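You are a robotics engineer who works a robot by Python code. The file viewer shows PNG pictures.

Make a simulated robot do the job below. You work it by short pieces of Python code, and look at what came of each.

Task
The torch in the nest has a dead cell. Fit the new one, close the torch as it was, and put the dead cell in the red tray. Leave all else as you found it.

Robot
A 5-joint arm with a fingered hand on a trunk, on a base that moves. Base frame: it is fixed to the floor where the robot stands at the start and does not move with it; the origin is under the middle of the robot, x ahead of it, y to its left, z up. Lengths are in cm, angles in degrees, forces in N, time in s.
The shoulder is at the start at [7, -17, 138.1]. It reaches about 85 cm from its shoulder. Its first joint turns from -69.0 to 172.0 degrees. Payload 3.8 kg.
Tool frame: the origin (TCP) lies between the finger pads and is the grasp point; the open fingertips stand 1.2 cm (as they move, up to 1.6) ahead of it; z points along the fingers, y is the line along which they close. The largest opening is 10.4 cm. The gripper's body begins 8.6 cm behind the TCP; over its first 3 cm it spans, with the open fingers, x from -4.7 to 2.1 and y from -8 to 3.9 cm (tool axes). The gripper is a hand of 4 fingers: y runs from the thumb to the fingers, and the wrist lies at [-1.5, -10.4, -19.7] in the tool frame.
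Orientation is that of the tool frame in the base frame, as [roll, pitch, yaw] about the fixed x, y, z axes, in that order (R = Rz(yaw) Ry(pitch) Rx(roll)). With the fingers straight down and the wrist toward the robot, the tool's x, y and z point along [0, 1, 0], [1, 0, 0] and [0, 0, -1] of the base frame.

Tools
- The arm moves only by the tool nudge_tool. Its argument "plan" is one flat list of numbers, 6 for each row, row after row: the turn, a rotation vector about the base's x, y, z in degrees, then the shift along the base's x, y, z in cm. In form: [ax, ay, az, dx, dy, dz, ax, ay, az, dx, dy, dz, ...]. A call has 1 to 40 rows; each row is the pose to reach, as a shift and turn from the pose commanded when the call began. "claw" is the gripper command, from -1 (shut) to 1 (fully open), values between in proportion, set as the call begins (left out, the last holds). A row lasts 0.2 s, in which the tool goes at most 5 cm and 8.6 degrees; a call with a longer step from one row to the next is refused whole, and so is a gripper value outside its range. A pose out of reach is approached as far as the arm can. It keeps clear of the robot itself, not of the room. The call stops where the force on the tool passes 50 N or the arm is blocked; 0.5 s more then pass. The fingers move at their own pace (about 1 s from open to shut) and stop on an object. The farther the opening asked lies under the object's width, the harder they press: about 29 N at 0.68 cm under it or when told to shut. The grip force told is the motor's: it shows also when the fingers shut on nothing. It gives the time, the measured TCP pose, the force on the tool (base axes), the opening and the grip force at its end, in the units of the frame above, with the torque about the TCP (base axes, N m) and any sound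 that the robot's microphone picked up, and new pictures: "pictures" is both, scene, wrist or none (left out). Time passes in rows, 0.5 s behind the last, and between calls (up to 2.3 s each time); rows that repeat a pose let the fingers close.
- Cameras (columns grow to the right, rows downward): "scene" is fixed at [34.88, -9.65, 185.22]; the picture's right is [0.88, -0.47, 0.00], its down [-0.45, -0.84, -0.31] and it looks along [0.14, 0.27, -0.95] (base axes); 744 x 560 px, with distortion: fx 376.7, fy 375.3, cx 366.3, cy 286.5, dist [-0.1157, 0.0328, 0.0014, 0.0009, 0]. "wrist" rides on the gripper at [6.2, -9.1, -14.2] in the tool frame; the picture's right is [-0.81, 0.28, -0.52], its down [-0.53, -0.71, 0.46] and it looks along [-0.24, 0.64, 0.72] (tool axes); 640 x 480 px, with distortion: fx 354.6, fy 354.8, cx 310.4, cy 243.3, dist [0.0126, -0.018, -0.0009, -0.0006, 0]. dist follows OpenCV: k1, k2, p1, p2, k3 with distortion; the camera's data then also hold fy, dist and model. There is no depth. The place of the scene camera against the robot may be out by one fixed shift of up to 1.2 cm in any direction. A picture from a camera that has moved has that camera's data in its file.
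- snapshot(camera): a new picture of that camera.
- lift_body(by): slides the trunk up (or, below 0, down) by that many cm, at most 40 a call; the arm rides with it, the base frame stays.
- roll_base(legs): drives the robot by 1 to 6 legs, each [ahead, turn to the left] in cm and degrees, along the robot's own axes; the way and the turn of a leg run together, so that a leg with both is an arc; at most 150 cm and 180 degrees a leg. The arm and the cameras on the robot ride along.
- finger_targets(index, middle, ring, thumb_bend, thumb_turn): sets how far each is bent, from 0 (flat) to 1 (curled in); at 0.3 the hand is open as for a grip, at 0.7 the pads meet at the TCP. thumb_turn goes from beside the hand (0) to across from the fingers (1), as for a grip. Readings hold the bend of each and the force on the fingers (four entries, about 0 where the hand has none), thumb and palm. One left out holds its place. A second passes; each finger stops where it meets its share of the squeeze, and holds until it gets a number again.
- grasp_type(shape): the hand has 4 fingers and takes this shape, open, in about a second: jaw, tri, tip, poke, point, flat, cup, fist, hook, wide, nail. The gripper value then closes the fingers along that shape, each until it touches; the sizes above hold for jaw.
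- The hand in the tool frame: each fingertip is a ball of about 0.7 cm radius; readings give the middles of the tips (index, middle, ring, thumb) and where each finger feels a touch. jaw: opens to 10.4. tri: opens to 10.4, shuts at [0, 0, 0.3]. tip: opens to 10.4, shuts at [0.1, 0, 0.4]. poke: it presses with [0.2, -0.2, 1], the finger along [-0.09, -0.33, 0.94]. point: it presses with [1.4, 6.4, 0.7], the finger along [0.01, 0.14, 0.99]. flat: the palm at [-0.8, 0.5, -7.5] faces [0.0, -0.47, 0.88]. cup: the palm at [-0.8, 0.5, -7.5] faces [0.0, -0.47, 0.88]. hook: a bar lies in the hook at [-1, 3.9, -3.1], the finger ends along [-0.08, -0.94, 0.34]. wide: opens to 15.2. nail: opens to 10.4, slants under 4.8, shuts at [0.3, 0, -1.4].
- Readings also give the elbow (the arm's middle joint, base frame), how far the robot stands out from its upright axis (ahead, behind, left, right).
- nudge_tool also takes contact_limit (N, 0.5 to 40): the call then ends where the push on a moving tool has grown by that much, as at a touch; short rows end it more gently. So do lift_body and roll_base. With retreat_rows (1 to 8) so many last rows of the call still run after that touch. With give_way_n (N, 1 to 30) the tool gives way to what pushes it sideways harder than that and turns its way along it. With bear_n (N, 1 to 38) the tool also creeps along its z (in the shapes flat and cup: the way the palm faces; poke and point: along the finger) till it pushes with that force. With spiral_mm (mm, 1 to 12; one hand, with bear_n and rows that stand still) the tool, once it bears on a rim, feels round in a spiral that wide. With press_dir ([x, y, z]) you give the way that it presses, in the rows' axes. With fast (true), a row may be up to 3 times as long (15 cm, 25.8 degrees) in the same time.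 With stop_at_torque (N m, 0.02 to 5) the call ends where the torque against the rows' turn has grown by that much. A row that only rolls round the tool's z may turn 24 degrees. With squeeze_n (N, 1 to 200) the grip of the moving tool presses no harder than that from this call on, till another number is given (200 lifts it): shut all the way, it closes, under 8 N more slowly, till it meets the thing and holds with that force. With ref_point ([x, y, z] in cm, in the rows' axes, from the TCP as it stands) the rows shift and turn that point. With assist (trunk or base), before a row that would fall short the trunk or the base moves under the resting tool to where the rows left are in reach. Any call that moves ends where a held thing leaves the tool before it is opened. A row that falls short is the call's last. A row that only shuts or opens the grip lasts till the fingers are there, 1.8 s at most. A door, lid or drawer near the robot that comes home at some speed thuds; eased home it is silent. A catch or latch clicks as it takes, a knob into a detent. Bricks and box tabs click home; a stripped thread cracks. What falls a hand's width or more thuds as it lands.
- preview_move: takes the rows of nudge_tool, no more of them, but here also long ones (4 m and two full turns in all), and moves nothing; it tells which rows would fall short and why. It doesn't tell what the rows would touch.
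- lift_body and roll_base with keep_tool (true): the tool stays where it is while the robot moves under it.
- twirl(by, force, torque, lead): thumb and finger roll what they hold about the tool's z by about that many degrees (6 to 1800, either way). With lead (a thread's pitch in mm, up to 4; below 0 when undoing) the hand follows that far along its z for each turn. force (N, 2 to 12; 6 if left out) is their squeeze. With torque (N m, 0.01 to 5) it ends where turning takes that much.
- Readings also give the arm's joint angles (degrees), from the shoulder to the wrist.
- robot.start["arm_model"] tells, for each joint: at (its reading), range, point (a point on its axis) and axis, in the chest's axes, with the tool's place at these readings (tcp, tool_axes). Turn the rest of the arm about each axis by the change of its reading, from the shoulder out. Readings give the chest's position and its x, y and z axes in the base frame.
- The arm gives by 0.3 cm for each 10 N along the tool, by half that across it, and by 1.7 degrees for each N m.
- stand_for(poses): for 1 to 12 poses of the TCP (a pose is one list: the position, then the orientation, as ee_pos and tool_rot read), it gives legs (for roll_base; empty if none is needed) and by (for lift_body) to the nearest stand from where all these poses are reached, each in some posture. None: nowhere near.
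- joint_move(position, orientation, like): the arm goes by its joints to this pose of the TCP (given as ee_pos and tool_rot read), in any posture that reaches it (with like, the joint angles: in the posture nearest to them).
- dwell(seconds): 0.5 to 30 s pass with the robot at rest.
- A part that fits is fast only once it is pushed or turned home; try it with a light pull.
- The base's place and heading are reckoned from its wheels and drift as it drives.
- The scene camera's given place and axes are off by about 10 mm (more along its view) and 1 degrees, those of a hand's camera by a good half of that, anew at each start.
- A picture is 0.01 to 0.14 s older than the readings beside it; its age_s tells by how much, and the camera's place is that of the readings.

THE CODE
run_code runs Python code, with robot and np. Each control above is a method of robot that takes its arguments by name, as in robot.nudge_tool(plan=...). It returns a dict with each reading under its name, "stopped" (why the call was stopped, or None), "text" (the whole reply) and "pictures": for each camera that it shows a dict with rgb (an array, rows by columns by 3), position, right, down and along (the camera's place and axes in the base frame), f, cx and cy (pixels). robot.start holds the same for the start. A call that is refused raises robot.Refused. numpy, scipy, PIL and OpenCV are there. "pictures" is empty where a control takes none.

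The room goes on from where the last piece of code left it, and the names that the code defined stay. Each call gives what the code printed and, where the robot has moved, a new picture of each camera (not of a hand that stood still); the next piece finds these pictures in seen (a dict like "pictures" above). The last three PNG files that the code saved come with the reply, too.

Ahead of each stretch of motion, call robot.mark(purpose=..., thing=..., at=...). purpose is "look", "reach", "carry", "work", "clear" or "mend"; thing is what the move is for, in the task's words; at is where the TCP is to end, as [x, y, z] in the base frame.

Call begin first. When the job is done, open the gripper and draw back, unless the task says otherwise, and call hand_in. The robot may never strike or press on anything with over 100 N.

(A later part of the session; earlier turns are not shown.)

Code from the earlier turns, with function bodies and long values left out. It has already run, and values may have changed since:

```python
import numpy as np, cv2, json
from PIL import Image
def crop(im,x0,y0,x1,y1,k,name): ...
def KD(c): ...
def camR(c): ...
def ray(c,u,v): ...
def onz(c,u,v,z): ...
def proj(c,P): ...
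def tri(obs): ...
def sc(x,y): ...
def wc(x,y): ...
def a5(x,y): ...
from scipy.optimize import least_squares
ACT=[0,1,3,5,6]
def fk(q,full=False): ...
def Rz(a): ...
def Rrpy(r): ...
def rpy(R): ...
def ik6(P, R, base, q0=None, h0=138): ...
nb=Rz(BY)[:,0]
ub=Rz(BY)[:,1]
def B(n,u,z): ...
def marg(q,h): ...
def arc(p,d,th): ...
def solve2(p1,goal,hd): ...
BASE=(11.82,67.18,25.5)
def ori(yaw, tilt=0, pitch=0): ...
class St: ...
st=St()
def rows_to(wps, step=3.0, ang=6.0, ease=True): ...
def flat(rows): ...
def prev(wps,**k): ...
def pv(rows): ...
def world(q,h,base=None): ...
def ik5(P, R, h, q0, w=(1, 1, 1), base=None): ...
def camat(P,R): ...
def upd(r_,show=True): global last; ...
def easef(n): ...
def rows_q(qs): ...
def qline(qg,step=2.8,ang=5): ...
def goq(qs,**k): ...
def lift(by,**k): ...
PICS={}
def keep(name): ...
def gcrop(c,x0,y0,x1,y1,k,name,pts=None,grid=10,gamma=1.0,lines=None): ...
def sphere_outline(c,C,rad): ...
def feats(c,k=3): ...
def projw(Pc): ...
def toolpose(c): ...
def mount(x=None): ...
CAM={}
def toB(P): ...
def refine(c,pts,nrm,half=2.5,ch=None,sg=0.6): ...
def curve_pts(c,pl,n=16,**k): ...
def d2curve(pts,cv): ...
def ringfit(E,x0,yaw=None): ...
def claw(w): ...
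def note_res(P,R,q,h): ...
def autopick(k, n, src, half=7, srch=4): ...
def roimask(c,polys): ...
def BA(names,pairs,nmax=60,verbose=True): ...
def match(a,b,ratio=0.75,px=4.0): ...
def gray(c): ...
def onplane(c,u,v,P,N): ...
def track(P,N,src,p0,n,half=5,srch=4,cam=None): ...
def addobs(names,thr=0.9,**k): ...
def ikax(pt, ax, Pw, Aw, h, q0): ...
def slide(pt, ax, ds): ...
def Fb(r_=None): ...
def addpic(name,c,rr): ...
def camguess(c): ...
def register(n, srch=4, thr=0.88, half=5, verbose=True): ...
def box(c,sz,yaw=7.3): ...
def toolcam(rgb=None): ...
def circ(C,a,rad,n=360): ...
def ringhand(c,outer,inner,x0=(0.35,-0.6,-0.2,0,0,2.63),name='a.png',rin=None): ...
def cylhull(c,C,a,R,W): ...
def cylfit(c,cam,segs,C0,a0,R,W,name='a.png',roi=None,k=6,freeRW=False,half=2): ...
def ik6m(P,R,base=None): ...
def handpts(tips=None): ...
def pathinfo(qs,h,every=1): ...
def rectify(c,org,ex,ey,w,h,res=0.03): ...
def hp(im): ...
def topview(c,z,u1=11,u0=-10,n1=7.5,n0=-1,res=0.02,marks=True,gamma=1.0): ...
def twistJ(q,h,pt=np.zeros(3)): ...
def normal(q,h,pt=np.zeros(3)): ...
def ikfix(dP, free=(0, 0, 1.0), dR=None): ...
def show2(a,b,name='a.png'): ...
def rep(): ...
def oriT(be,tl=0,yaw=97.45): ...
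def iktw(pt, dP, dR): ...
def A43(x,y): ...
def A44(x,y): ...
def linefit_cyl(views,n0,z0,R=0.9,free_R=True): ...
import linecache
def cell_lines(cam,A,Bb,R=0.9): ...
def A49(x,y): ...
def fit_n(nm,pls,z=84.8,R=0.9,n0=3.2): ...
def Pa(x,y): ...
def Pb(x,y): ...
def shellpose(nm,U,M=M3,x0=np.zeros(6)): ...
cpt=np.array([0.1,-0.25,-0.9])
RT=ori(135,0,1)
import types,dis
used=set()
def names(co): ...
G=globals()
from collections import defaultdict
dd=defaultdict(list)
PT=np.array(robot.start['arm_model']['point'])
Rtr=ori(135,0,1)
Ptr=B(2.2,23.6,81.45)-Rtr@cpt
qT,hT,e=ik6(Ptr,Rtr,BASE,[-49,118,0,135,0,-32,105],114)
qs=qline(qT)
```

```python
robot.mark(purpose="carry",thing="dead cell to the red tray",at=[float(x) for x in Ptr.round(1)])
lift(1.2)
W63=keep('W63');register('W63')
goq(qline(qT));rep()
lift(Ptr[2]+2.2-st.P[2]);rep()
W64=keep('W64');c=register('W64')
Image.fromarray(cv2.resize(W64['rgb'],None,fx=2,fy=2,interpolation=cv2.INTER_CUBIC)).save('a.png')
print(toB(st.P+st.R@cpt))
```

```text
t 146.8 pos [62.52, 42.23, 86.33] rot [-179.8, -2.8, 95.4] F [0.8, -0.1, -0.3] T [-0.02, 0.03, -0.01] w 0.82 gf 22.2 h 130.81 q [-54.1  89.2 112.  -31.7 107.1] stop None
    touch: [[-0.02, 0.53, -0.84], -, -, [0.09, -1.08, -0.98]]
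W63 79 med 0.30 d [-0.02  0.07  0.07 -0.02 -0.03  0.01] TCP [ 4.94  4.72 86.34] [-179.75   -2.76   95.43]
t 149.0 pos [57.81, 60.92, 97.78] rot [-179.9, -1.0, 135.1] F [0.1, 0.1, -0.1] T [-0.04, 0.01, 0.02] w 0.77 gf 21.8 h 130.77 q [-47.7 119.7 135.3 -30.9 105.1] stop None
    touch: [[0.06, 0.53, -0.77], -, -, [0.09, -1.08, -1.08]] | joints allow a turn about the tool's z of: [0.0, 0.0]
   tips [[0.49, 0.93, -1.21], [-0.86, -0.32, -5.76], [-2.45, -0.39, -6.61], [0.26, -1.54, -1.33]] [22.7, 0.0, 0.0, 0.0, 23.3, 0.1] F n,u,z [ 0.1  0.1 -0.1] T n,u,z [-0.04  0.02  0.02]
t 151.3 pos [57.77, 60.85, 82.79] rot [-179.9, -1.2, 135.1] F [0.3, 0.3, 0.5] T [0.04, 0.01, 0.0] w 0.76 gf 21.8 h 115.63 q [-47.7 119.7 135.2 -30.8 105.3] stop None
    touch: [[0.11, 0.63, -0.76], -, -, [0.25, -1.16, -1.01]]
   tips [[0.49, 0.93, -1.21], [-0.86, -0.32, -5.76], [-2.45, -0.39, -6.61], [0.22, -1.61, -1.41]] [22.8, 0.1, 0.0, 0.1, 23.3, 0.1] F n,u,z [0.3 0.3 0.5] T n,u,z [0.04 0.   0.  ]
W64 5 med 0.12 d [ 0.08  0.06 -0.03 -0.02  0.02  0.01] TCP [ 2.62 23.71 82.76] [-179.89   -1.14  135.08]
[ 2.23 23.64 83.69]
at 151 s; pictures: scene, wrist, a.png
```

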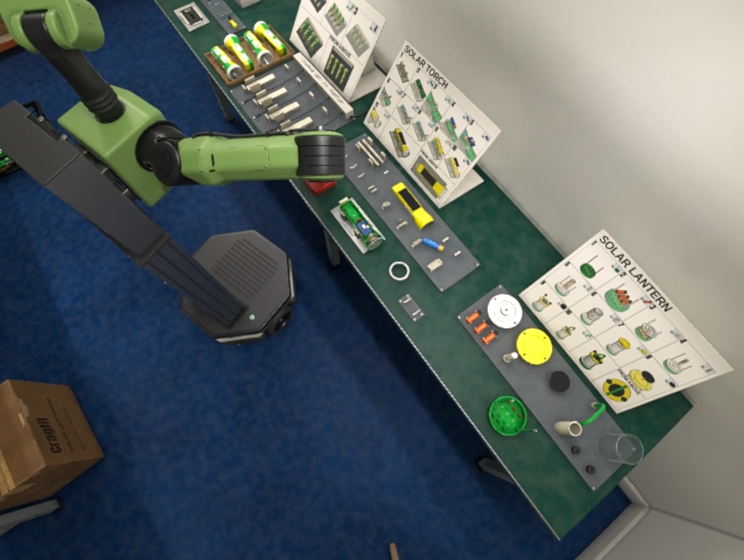

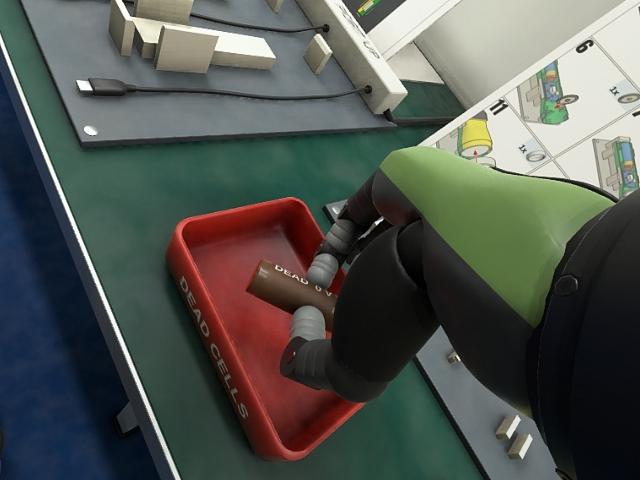

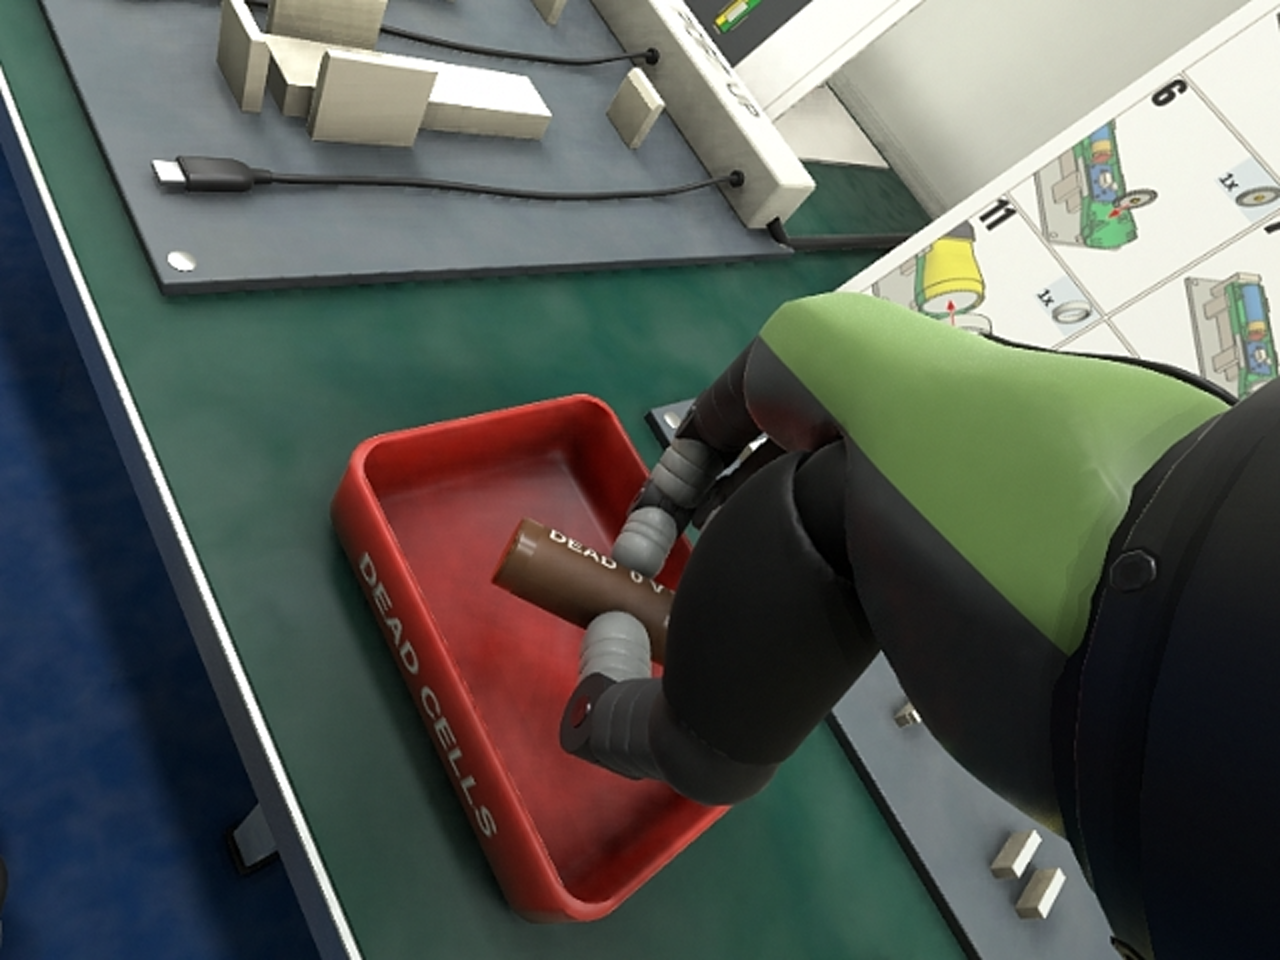

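```python
lift(-2.6,contact_limit=2);rep();print(toB(st.P+st.R@cpt))
if toB(st.P+st.R@cpt)[2]<81.8:
    robot.mark(purpose="clear",thing="dead cell in the red tray",at=[float(x) for x in (st.P+[0,0,8]).round(1)])
    upd(robot.nudge_tool(plan=[0]*6,claw=claw(2.9)));rep()
W65=keep('W65');c=register('W65')
Image.fromarray(cv2.resize(W65['rgb'],None,fx=2,fy=2,interpolation=cv2.INTER_CUBIC)).save('a.png')
```

```text
t 153.6 pos [57.82, 60.89, 80.34] rot [-180.0, -1.2, 135.1] F [0.5, -0.2, 1.0] T [0.01, 0.01, 0.04] w 0.76 gf 21.8 h 113.22 q [-47.6 119.7 135.4 -30.9 105.3] stop the force on the tool changed by as much as was asked; the commanded pose is now the measured one
    touch: [[0.13, 0.56, -0.76], -, -, [0.27, -1.05, -1.01]] | stopped: the force on the tool changed by as much as was asked; the commanded pose is now the measured one
   tips [[0.49, 0.93, -1.21], [-0.86, -0.32, -5.76], [-2.45, -0.39, -6.61], [0.22, -1.61, -1.41]] [23.3, 0.1, 0.0, 0.1, 24.9, 0.0] F n,u,z [ 0.5 -0.3  1. ] T n,u,z [0.01 0.01 0.04]
[ 2.29 23.67 81.24]
t 155.3 pos [57.85, 60.86, 80.31] rot [-180.0, -1.1, 135.1] F [-0.6, 0.2, 0.9] T [-0.01, -0.01, 0.0] w 2.79 gf 0.1 h 113.22 q [-47.6 119.7 135.3 -30.9 105.3] stop None
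    mean force: [-0.63, -0.05, 0.49] | joints allow a turn about the tool's z of: [0.0, 0.0]
   tips [[0.17, 2.0, -1.38], [-0.82, -0.28, -4.85], [-2.43, -0.74, -5.65], [0.21, -1.94, -1.59]] [0.1, 0.0, 0.2, 0.1, 0.1, 0.1] F n,u,z [-0.6  0.   0.5] T n,u,z [-0.01 -0.01  0.  ]
W65 10 med 0.10 d [ 0.04 -0.02  0.02  0.01 -0.01 -0.02] TCP [ 2.57 23.7  80.36] [-179.99   -1.16  135.09]
at 156 s; pictures: scene, wrist, a.png
```

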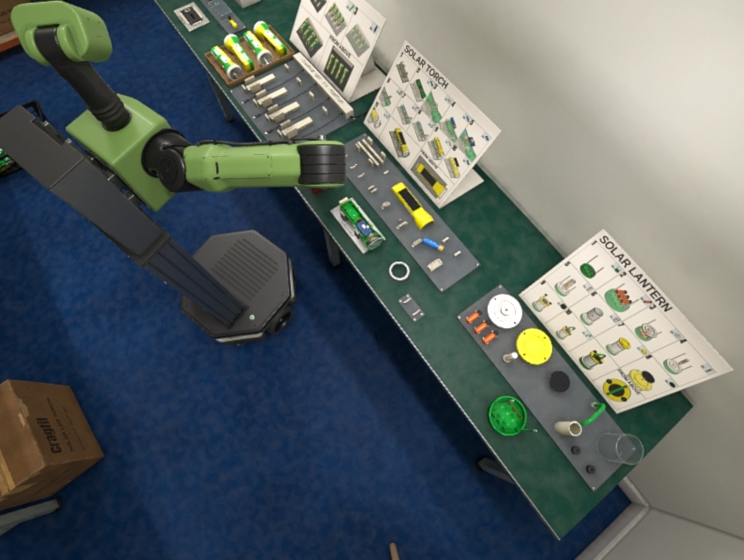

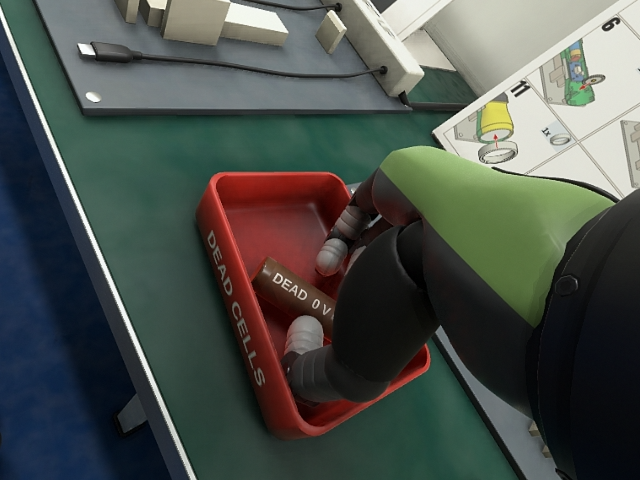

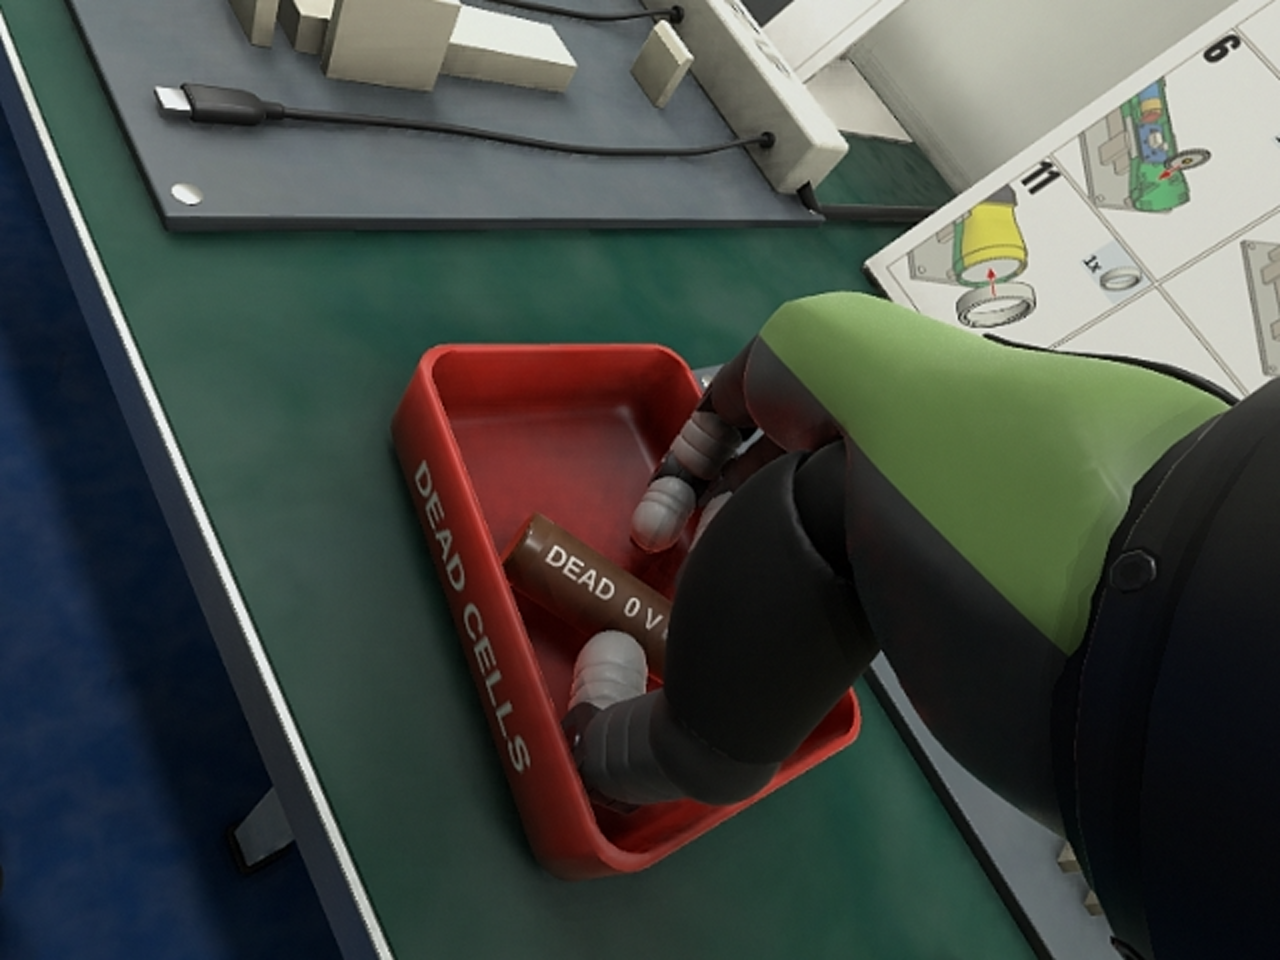

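```python
ims=[];
for k in CAM:
    c=CAM[k]
    if 'position' not in c or not k.startswith('W'): continue
    Pc=B(18.1,-16.6,81.33);d=(Pc-c['position'])@c['along']
    p=proj(c,[Pc])[0]
    if d>0 and 20<p[0]<620 and 10<p[1]<470:
        x0=int(max(0,min(640-110,p[0]-55)));y0=int(max(0,min(480-80,p[1]-40)))
        sub=c['rgb'][y0:y0+80,x0:x0+110].astype(int);blue=((sub[...,2]-sub[...,0])>70).sum()
        if blue>150: print(k,p.round(),blue,(x0,y0));ims.append(gcrop(c,x0,y0,x0+110,y0+80,5,None,grid=10,gamma=.8))
while len(ims)%2: ims.append(ims[0]*0)
Image.fromarray(np.vstack([np.hstack(ims[i:i+2]) for i in range(0,min(len(ims),6),2)])).save('a.png')
```

```text
W4 [348. 247.] 291 (293, 207)
W1 [417. 412.] 536 (361, 372)
W12 [209. 247.] 2396 (153, 206)
W15 [340. 136.] 1283 (285, 95)
W33 [613. 191.] 628 (530, 150)
W34 [614. 194.] 461 (530, 154)
W43 [421. 356.] 665 (365, 316)
at 156 s; pictures: a.png
```

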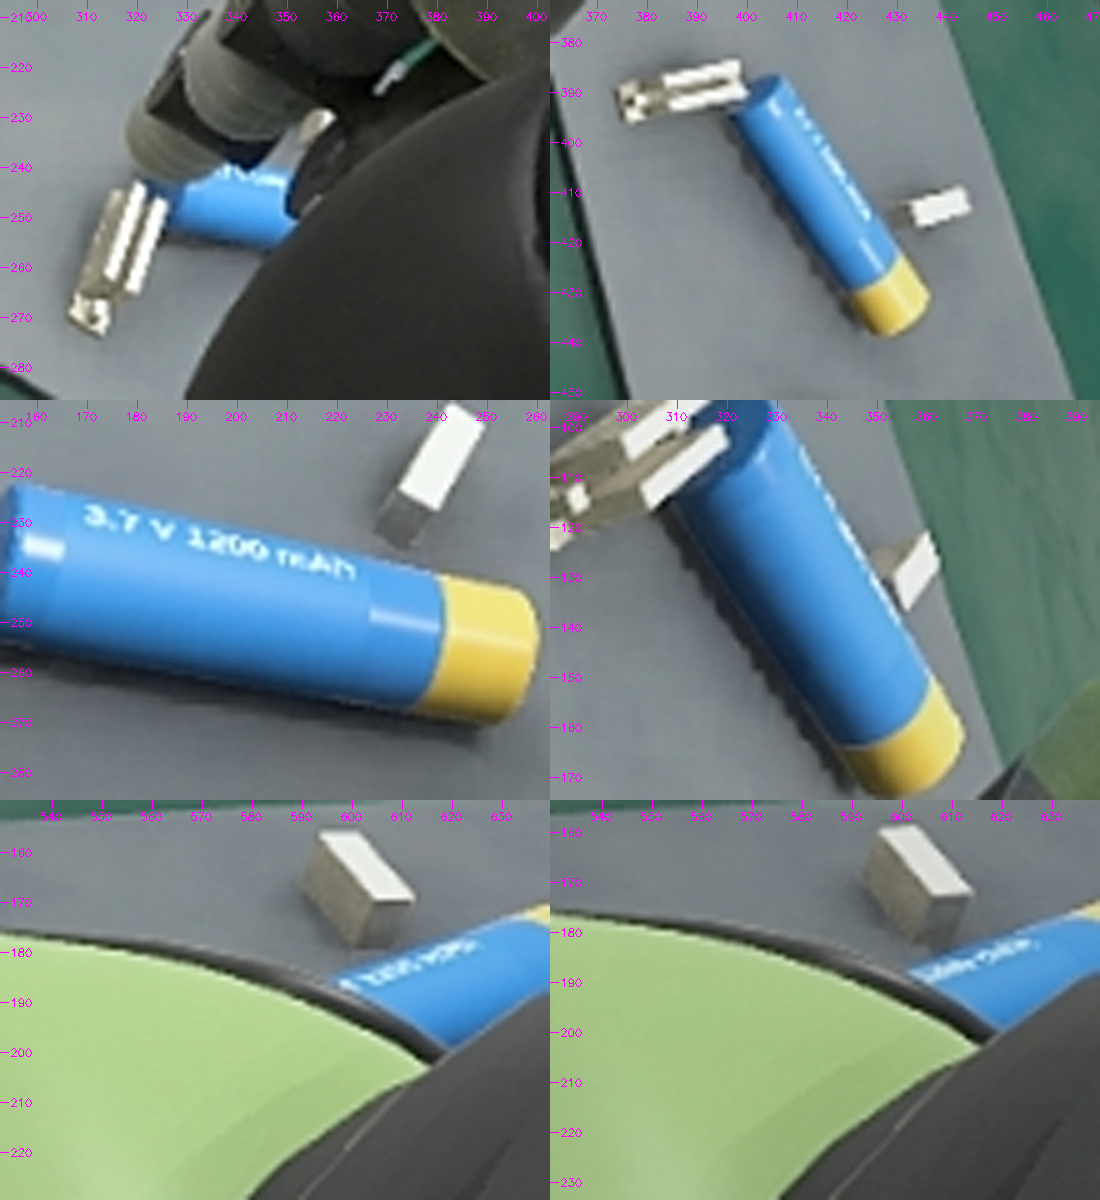

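```python
def cr(x0,y0,k=5,ox=0,oy=0): return lambda x,y:(x0+(x-ox+.5)/k-.5,y0+(y-oy+.5)/k-.5)
a1=cr(361,372,5,550,0);a12=cr(153,206,5,0,400);a15=cr(285,95,5,550,400)
segs={'W1':[[a1(790,85),a1(900,250)],[a1(738,125),a1(850,285)],[a1(868,322),a1(890,337),a1(918,322),a1(930,298)],[a1(758,80),a1(772,75),a1(785,79)]],
'W12':[[a12(40,488),a12(430,572)],[a12(20,648),a12(400,706)],[a12(525,592),a12(540,640),a12(525,695),a12(500,722)]],
'W15':[[a15(780,410),a15(800,445)],[a15(895,615),a15(955,712)],[a15(885,797),a15(930,790),a15(962,745)]],
'W43':[[(410,349),(445,350)],[(405,368),(444,367)],[(447,351),(449.5,357),(447,365)]]}
E={k:np.vstack([curve_pts(PICS[k],sg,n=8,half=2) for sg in v]) for k,v in segs.items()}
def md(x):
    a=np.cos(np.radians(x[2]))*ub-np.sin(np.radians(x[2]))*nb;return B(x[0],x[1],81.33),a
def f(x): return np.concatenate([d2curve(E[k],cylhull(CAM[k],*md(x),0.9,6.45)) for k in E])
o=least_squares(f,[18.1,-16.6,27],loss='soft_l1',f_scale=0.5);print(o.x,np.sqrt(np.mean(o.fun**2)))
CN,AN=md(o.x)
for k in E:
    o2=least_squares(lambda x:d2curve(E[k],cylhull(CAM[k],*md(x),0.9,6.45)),o.x,loss='soft_l1',f_scale=0.5);print(k,o2.x.round(2))
a33=cr(530,150,5,0,800)
r_=tri([(CAM['W1'],*a1(940,206)),(CAM['W12'],*a12(440,455)),(CAM['W33'],*a33(368,865)),(CAM['W15'],*a15(917,570))]);print('f3 top',toB(r_[0]),r_[1])
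Image.fromarray(np.hstack([topview(CAM[k],81.33,u1=-10,u0=-25,n1=25,n0=10,res=0.025) for k in('W1','W12')])).save('a.png')
```

```text
[ 17.9  -16.54  27.17] 1.0056722019799762
W1 [ 18.09 -16.54  30.12]
W12 [ 17.94 -16.51  27.42]
W15 [ 17.73 -16.5   26.74]
W43 [ 17.93 -16.59  26.43]
f3 top [ 22.02 -17.35  81.45] [0.02, 0.06, 0.06, 0.08]
at 156 s; pictures: a.png
```

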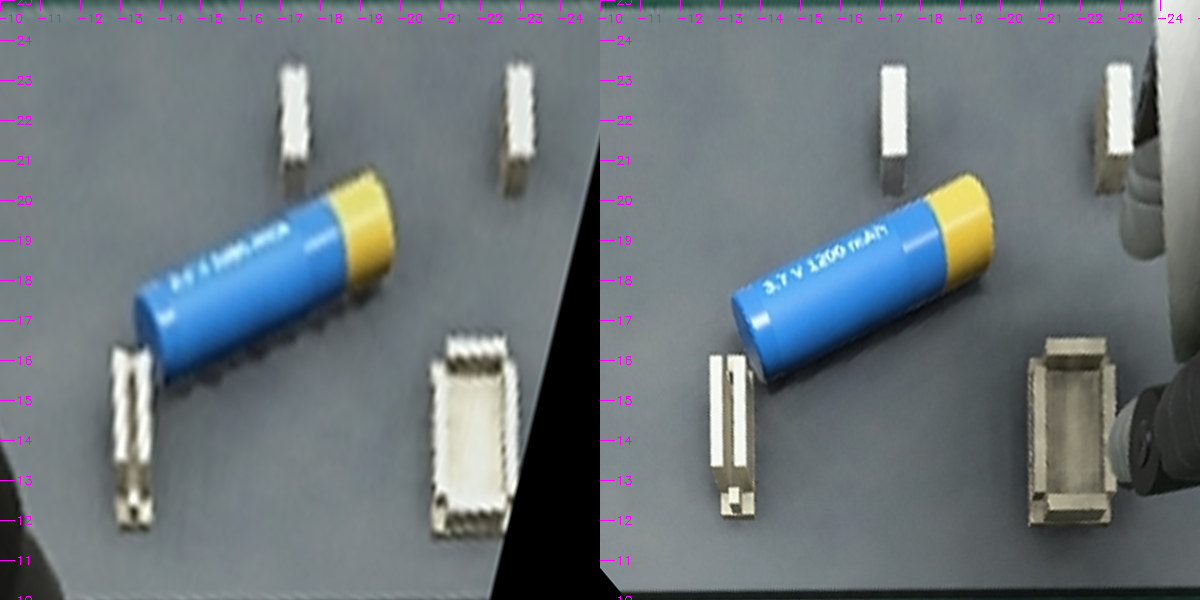

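```python
Rn=ori(124.4,0,0);gp=np.array([0.1,-0.1,-0.85]);Pn=B(17.95,-16.52,81.33)-Rn@gp
qN,hN,e=ik6(Pn,Rn,BASE,[-50,95,0,60,0,30,90],115);print(qN[ACT],hN,e)
qs=qline(qN,step=3.5);pathinfo(qs,st.h+8)
print(robot.preview_move(plan=flat(rows_q(qs)))['text'][:300])
```

```text
[-51.93 104.59  43.19  52.34  97.54] 107.27761180132012 1.3552896864566916e-13
tcp [ 4.1 22.9 87.9] cam [ -6.8  22.  102.2] body zmin 96.4 tips zmin 89.3 elbow [ -7.  -2. 130.]
tcp [ 6.1 21.5 87.3] cam [ -4.8  20.7 101.6] body zmin 95.8 tips zmin 88.7 elbow [ -8.  -2. 130.]
tcp [ 8.5 19.5 86.8] cam [ -2.4  18.8 101.1] body zmin 95.3 tips zmin 88.2 elbow [ -8.  -3. 129.]
tcp [11.1 16.9 86.4] cam [  0.2  16.4 100.6] body zmin 94.9 tips zmin 87.8 elbow [ -8.  -3. 129.]
tcp [13.7 13.7 86.2] cam [  2.7  13.4 100.4] body zmin 94.7 tips zmin 87.6 elbow [ -9.  -3. 128.]
tcp [16.  10.1 86.4] cam [  5.    9.9 100.6] body zmin 94.8 tips zmin 87.7 elbow [ -9.  -4. 128.]
tcp [17.9  6.  86.8] cam [  6.9   6.1 101. ] body zmin 95.3 tips zmin 88.2 elbow [ -9.  -4. 127.]
tcp [19.2  1.8 87.6] cam [  8.2   2.1 101.8] body zmin 96.1 tips zmin 89.0 elbow [-10.  -5. 127.]
tcp [20.  -2.4 88.7] cam [  9.   -1.9 102.9] body zmin 97.2 tips zmin 90.1 elbow [-10.  -5. 126.]
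tcp [20.2 -6.3 89.9] cam [  9.2  -5.6 104.1] body zmin 98.5 tips zmin 91.3 elbow [-11.  -6. 126.]
tcp [19.9 -9.8 91.3] cam [  8.9  -8.9 105.5] body zmin 99.8 tips zmin 92.6 elbow [-11.  -6. 125.]
tcp [ 19.3 -12.7  92.5] cam [  8.4 -11.7 106.7] body zmin 101.1 tips zmin 93.9 elbow [-11.  -6. 125.]
tcp [ 18.7 -15.   93.6] cam [  7.7 -13.8 107.8] body zmin 102.2 tips zmin 95.0 elbow [-12.  -7. 124.]
tcp [ 18.1 -16.6  94.4] cam [  7.2 -15.2 108.6] body zmin 103.0 tips zmin 95.8 elbow [-12.  -7. 124.]
every row is in reach
fingertips at the last pose, as now bent (base frame): [[79.8, 24.1, 87.9], [78.3, 21.7, 91.3], [79.0, 20.2, 92.0], [76.2, 21.6, 88.0]]
at 156 s; pictures: scene, wrist
```

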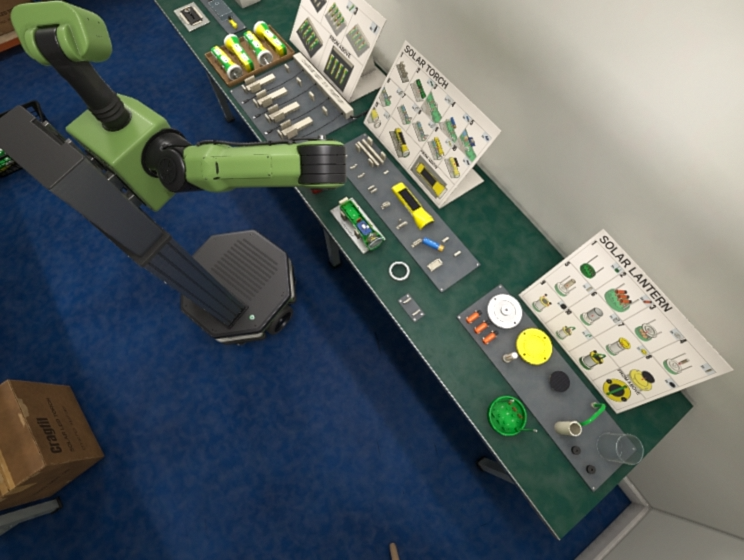

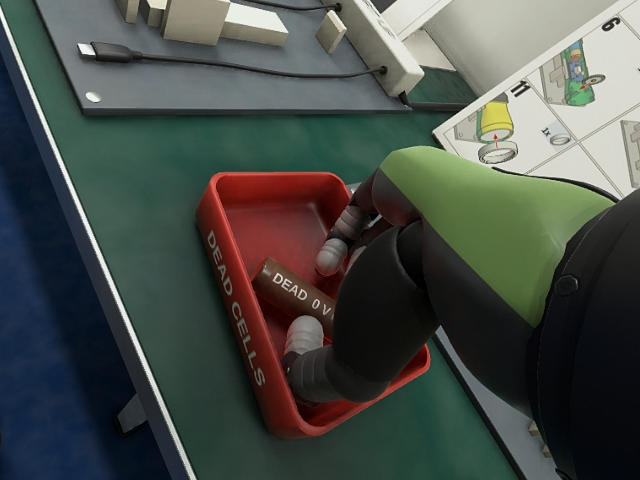

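```python
lift(7)
W66=keep('W66')
robot.mark(purpose="reach",thing="new cell",at=[float(x) for x in Pn.round(1)])
goq(qline(qN,step=3.5),claw=claw(3.3));rep()
lift(Pn[2]+2.6-st.P[2]);rep()
W67=keep('W67');c=register('W67')
for t in last['fingertips']: print(toB(c['P']+c['R']@t))
Image.fromarray(cv2.resize(W66['rgb'],None,fx=1.5,fy=1.5,interpolation=cv2.INTER_CUBIC)).save('a.png')
gcrop(W67,160,200,420,400,4,'b.png',grid=20,gamma=.8,lines=[cylhull(c,CN,AN,0.9,6.45)])
```

```text
t 157.1 pos [57.93, 60.7, 87.35] rot [-179.9, -1.2, 135.1] F [0.0, -0.4, 0.0] T [0.03, 0.01, -0.02] w 2.89 gf 0.0 h 120.27 q [-47.7 119.6 135.2 -30.8 105.2] stop None
t 160.4 pos [78.04, 22.77, 93.47] rot [-179.9, -0.2, 124.5] F [0.0, 0.7, -0.3] T [0.01, 0.01, 0.0] w 3.25 gf 0.0 h 120.27 q [-52.  104.7  43.   52.8  97.5] stop None
    joints allow a turn about the tool's z of: [0.0, 0.0]
   tips [[0.19, 2.38, -1.4], [-0.89, -0.33, -4.84], [-2.53, -0.69, -5.49], [0.28, -2.43, -1.56]] [0.0, 0.0, 0.0, 0.1, 0.0, 0.1] F n,u,z [ 0.1  0.7 -0.3] T n,u,z [0.01 0.01 0.  ]
t 162.2 pos [78.17, 22.63, 83.31] rot [-179.9, -0.1, 124.5] F [-0.7, 0.5, -0.4] T [0.0, 0.0, -0.02] w 3.25 gf 0.1 h 109.98 q [-52.  104.8  42.9  52.8  97.6] stop None
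   tips [[0.19, 2.38, -1.4], [-0.89, -0.33, -4.84], [-2.53, -0.69, -5.49], [0.28, -2.43, -1.56]] [0.0, 0.1, 0.0, 0.0, 0.0, 0.0] F n,u,z [-0.6  0.6 -0.4] T n,u,z [ 0.    0.   -0.02]
W67 24 med 0.13 d [ 0.07  0.06 -0.02  0.03 -0.03  0.16] TCP [ 18.19 -16.58  83.24] [-179.9    -0.09  124.74]
[ 20.21 -15.3   84.64]
[ 18.32 -17.52  88.08]
[ 18.77 -19.14  88.73]
[ 15.91 -17.46  84.81]
at 162 s; pictures: scene, wrist, a.png, b.png
```

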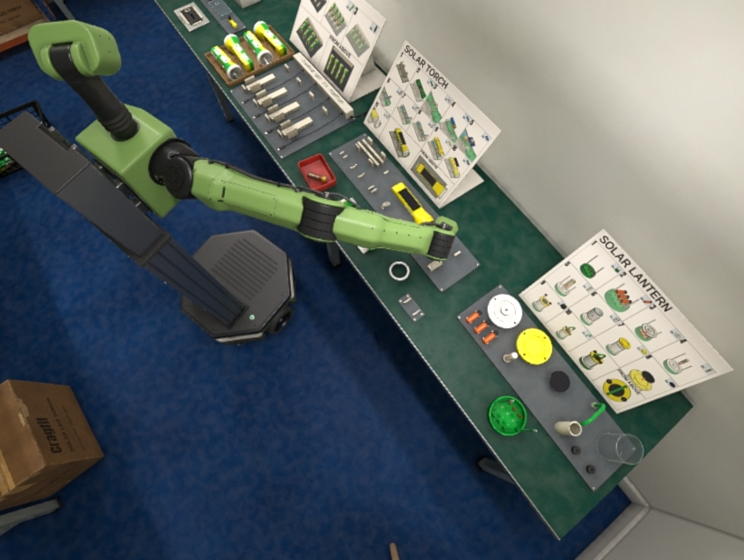

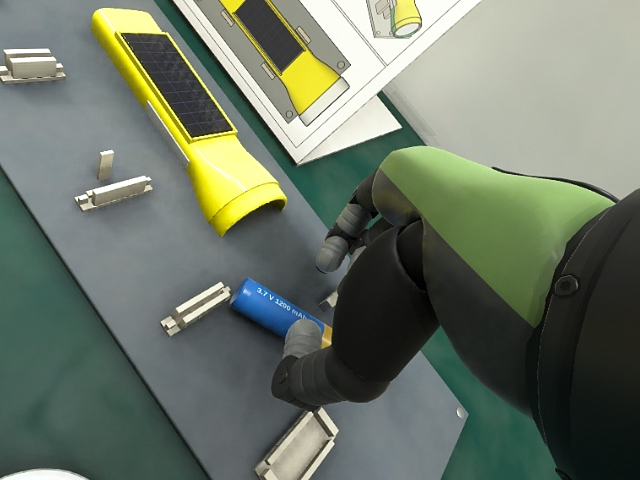

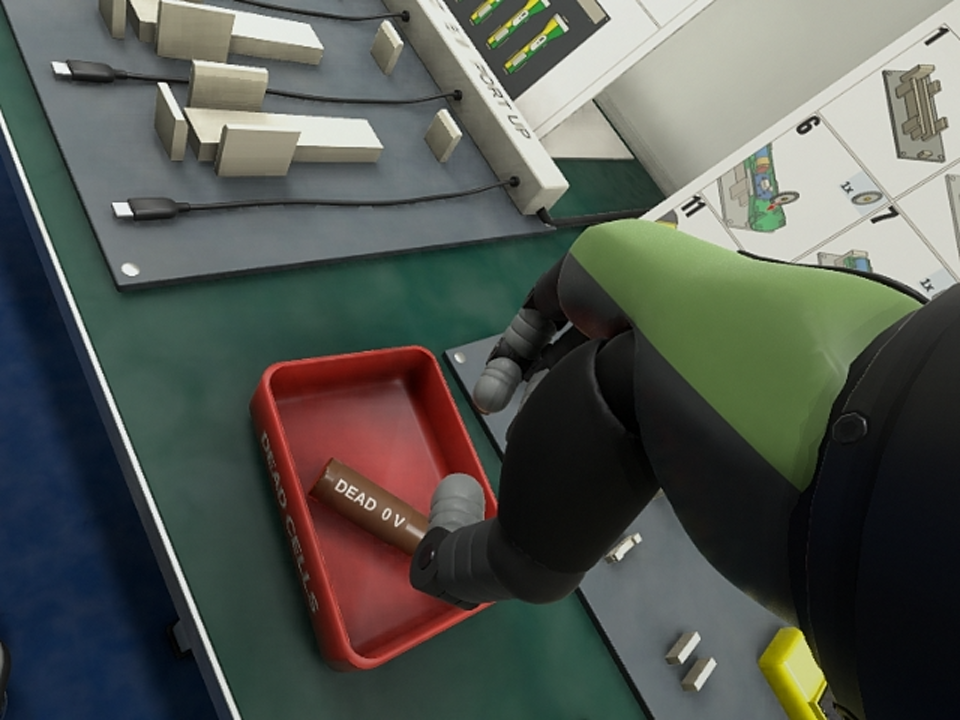

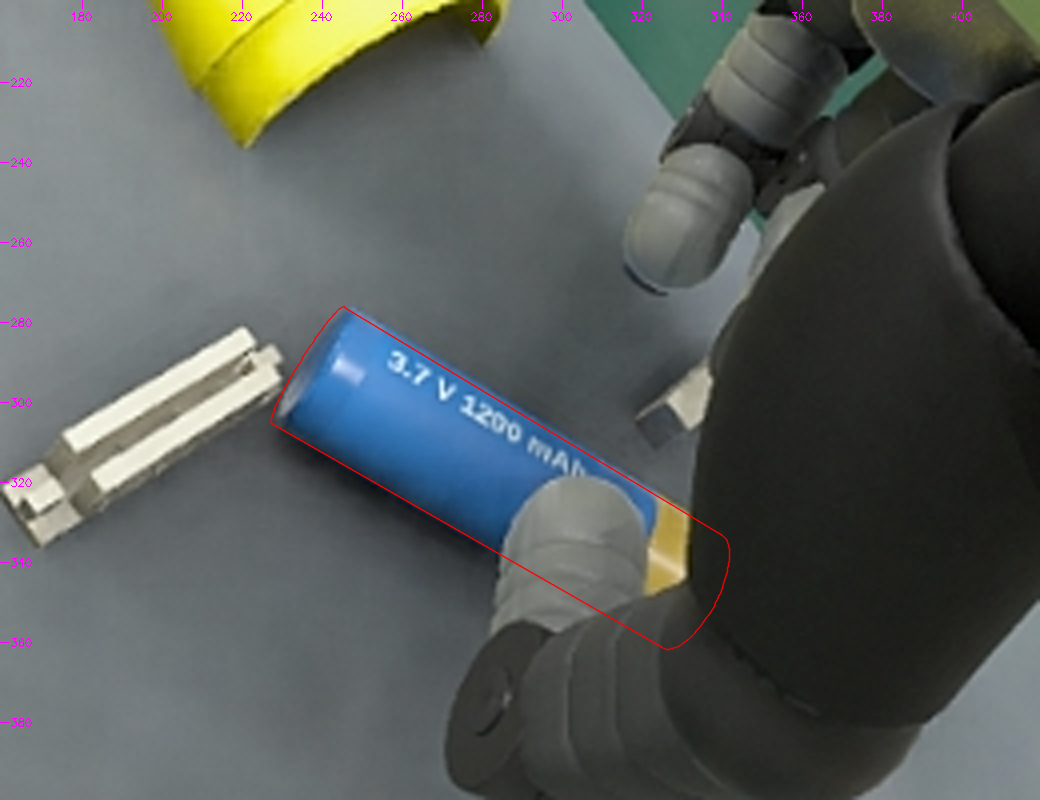

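```python
lift(-2.8);rep()
W68=keep('W68');c=register('W68')
if abs(c['P'][2]-80.45)<0.17:
    upd(robot.nudge_tool(plan=[0]*18,claw=-1,squeeze_n=14));rep()
    W69=keep('W69');c=register('W69')
    gcrop(W69,200,200,420,400,5,'a.png',grid=20,gamma=.8,lines=[cylhull(c,CN,AN,0.9,6.45)])
```

```text
t 163.2 pos [78.15, 22.83, 80.53] rot [-179.9, 0.0, 124.6] F [-0.3, -0.1, 0.4] T [0.01, -0.01, 0.02] w 3.25 gf 0.1 h 107.33 q [-52.  104.8  43.2  52.4  97.5] stop None
   tips [[0.19, 2.38, -1.4], [-0.89, -0.33, -4.84], [-2.53, -0.69, -5.49], [0.28, -2.43, -1.56]] [0.1, 0.1, 0.1, 0.0, 0.1, 0.0] F n,u,z [-0.3 -0.1  0.4] T n,u,z [ 0.01 -0.01  0.02]
W68 17 med 0.23 d [ 0.03 -0.05 -0.07  0.06  0.08  0.12] TCP [ 18.17 -16.55  80.45] [-179.85   -0.08  124.71]
t 165.2 pos [78.16, 22.79, 80.51] rot [-179.9, -0.1, 124.6] F [1.3, 0.0, 1.7] T [0.02, -0.02, -0.01] w 1.11 gf 14.2 h 107.34 q [-52.  104.7  43.2  52.4  97.6] stop None
    mean force: [0.19, -0.22, 0.47] | touch: [[0.17, 0.78, -1.02], -, -, [0.13, -1.02, -0.96]] | joints allow a turn about the tool's z of: [0.0, 0.0]
   tips [[0.46, 1.22, -1.32], [-0.81, -0.39, -5.58], [-2.56, -0.63, -6.42], [0.42, -1.52, -1.49]] [12.5, 0.1, 0.1, 0.1, 12.4, 0.0] F n,u,z [ 0.2 -0.2  0.5] T n,u,z [ 0.02 -0.02 -0.01]
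W69 20 med 0.20 d [ 0.04 -0.06 -0.06  0.01  0.09  0.14] TCP [ 18.18 -16.59  80.43] [-179.82   -0.12  124.7 ]
at 165 s; pictures: scene, wrist, a.png
```

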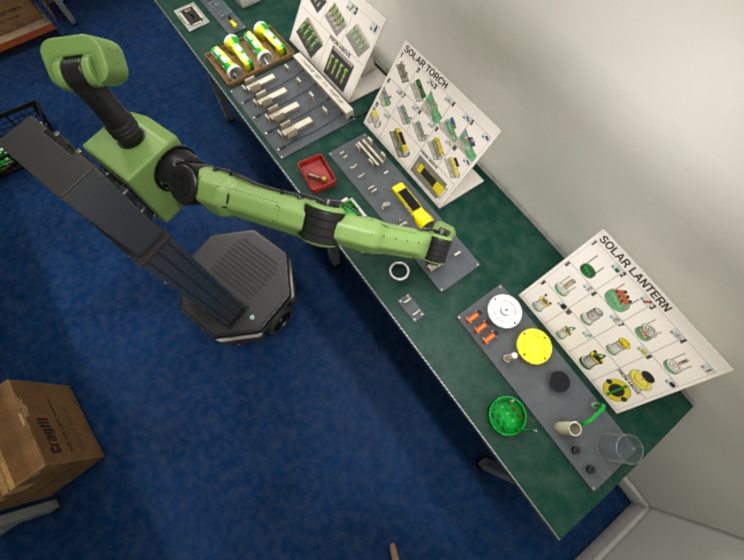

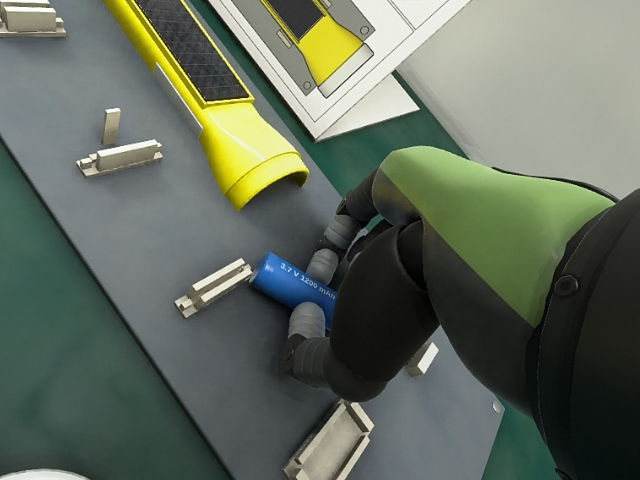

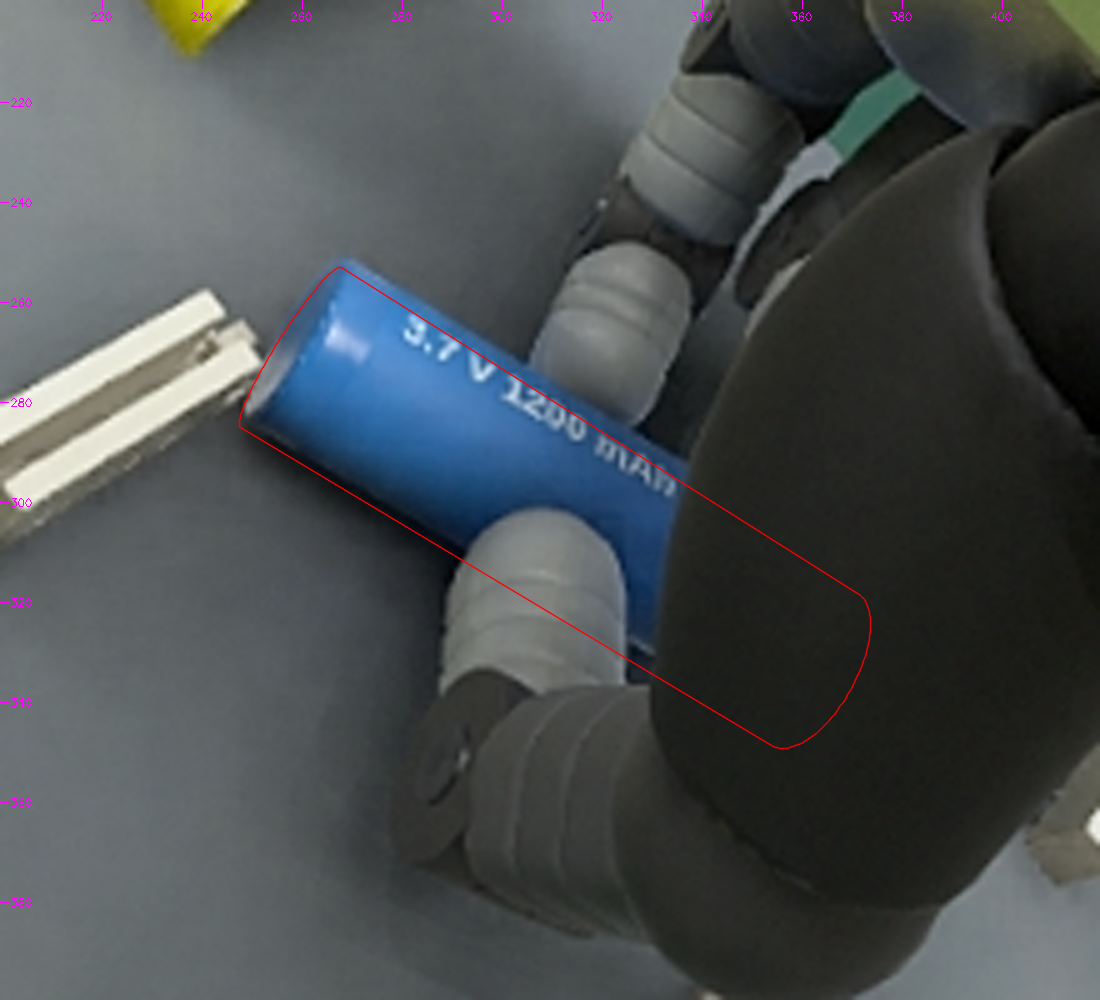

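```python
Image.fromarray(np.vstack([topview(CAM[k],84.53,u1=11,u0=-10,n1=7,n0=-0.5,res=0.0167,gamma=0.7) for k in('W49','W63')])).save('a.png')
gp=np.array([0.15,-0.1,-0.9])
Rc=ori(97,0,0);Pc=B(3.25,4.75,84.8)-Rc@gp
qc,hc,e=ik6(Pc,Rc,BASE,[-53,85,0,113,0,-34,102],129);print(qc[ACT],hc,e)
pathinfo(qline(qc,step=3.3),hc+2.8)
```

```text
[-53.47  84.99 113.89 -34.93  99.87] 129.08874068938587 3.406910314091891e-14
tcp [ 17.9 -15.9 103.3] cam [  7.  -14.4 117.5] body zmin 111.9 tips zmin 104.6 elbow [-12.  -7. 135.]
tcp [ 17.5 -14.9 100.7] cam [  6.6 -13.  114.8] body zmin 109.2 tips zmin 102.0 elbow [-13.  -7. 134.]
tcp [ 16.7 -13.4  97.6] cam [  5.9 -11.  111.8] body zmin 106.2 tips zmin 99.0 elbow [-13.  -8. 133.]
tcp [ 15.5 -11.4  94.5] cam [  4.8  -8.5 108.7] body zmin 103.0 tips zmin 95.9 elbow [-14.  -8. 133.]
tcp [14.  -9.  91.7] cam [  3.4  -5.5 105.8] body zmin 100.2 tips zmin 93.0 elbow [-15.  -9. 132.]
tcp [12.1 -6.2 89.4] cam [  1.8  -2.2 103.5] body zmin 97.9 tips zmin 90.7 elbow [-16.  -9. 131.]
tcp [10.  -3.4 87.8] cam [ -0.    1.2 101.9] body zmin 96.3 tips zmin 89.1 elbow [-17. -10. 130.]
tcp [ 8.  -0.7 86.9] cam [ -1.8   4.4 101. ] body zmin 95.4 tips zmin 88.2 elbow [-18. -10. 129.]
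tcp [ 6.   1.6 86.5] cam [ -3.5   7.2 100.7] body zmin 95.1 tips zmin 87.8 elbow [-19. -10. 129.]
tcp [ 4.4  3.4 86.5] cam [ -4.8   9.4 100.7] body zmin 95.1 tips zmin 87.9 elbow [-20. -10. 128.]
tcp [ 3.4  4.6 86.7] cam [ -5.8  10.8 100.9] body zmin 95.3 tips zmin 88.0 elbow [-20. -10. 128.]
at 165 s; pictures: a.png
```

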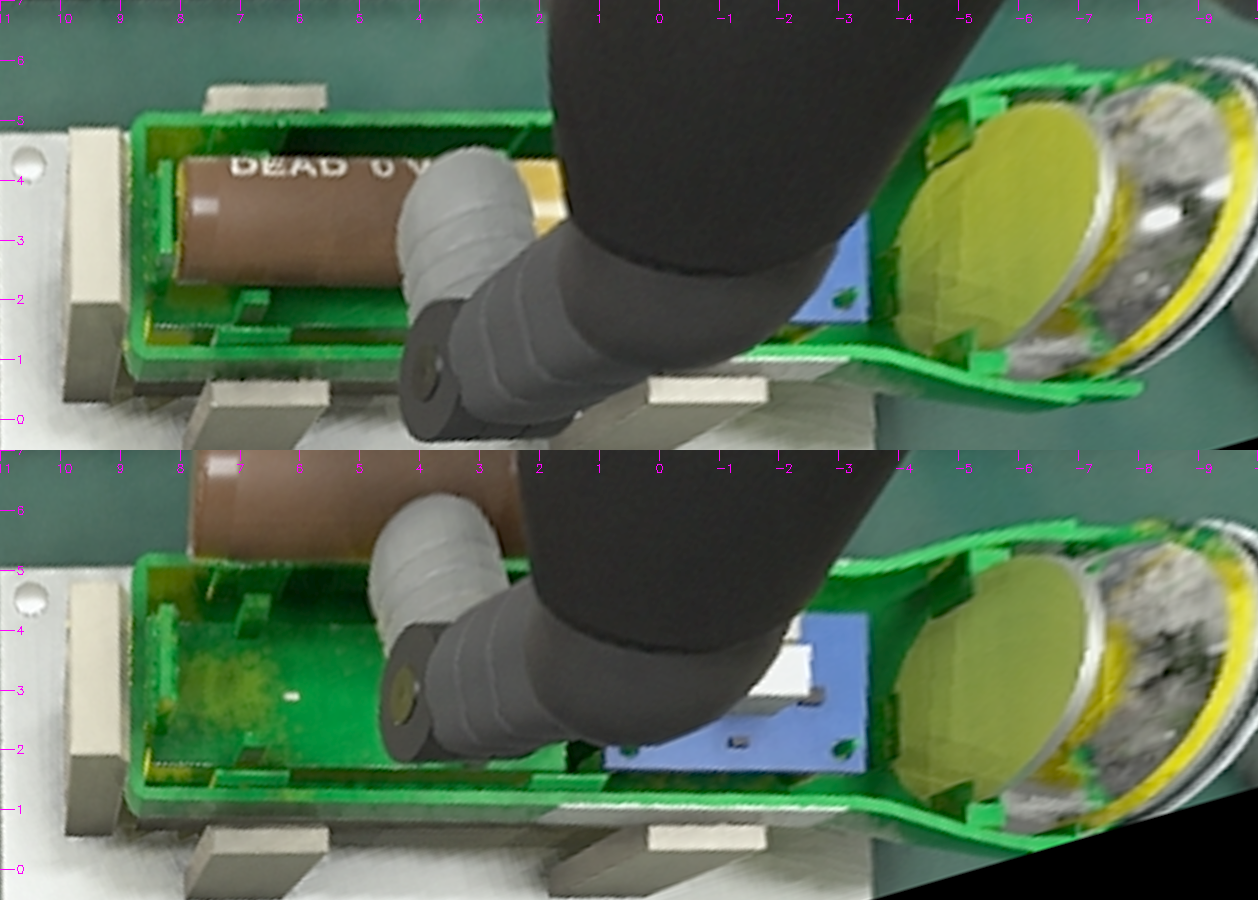

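```python
Rc=ori(95.9,0,0);Pc=B(3.225,4.75,84.8)-Rc@gp
qc,hc,e=ik6(Pc,Rc,BASE,[-53,85,0,113,0,-34,102],129)
robot.mark(purpose="carry",thing="new cell into the torch",at=[float(x) for x in Pc.round(1)])
lift(hc+2.7-st.h);rep()
goq(qline(qc,step=3.3));rep()
W70=keep('W70');c=register('W70')
gcrop(W70,190,200,410,400,5,'a.png',grid=20,gamma=.7)
Image.fromarray(topview(c,84.53,u1=11,u0=-10,n1=7,n0=-0.5,res=0.0167,gamma=0.7)).save('b.png')
```

```text
t 168.2 pos [78.05, 22.81, 104.58] rot [-179.9, -0.2, 124.9] F [-1.0, 0.2, 0.1] T [0.01, -0.01, 0.01] w 1.06 gf 14.1 h 131.36 q [-52.  104.7  43.   52.9  97.5] stop None
    touch: [[0.18, 0.67, -0.82], -, -, [0.18, -0.92, -1.0]]
   tips [[0.36, 1.21, -1.35], [-0.87, -0.32, -5.79], [-2.47, -0.47, -6.47], [0.42, -1.52, -1.49]] [12.4, 0.0, 0.0, 0.1, 12.9, 0.0] F n,u,z [-1.   0.3  0.1] T n,u,z [ 0.01 -0.01  0.01]
t 170.8 pos [61.02, 41.99, 86.36] rot [-180.0, -0.4, 95.4] F [0.1, -0.5, -1.0] T [-0.01, -0.01, 0.02] w 0.99 gf 14.2 h 131.47 q [-53.7  85.4 114.6 -36.3 101.7] stop None
    touch: [[0.22, 0.68, -1.06], -, -, [0.16, -1.02, -0.98]] | joints allow a turn about the tool's z of: [0.0, 0.0]
   tips [[0.36, 1.21, -1.35], [-0.8, -0.2, -5.91], [-2.48, -0.39, -6.58], [0.41, -1.47, -1.43]] [12.5, 0.0, 0.0, 0.1, 12.4, 0.1] F n,u,z [ 0.  -0.5 -1. ] T n,u,z [-0.01 -0.01  0.02]
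W70 76 med 0.19 d [-0.08  0.08  0.1  -0.17  0.01  0.08] TCP [ 3.34  4.64 86.43] [-179.97   -0.17   95.51]
at 171 s; pictures: scene, wrist, a.png, b.png
```

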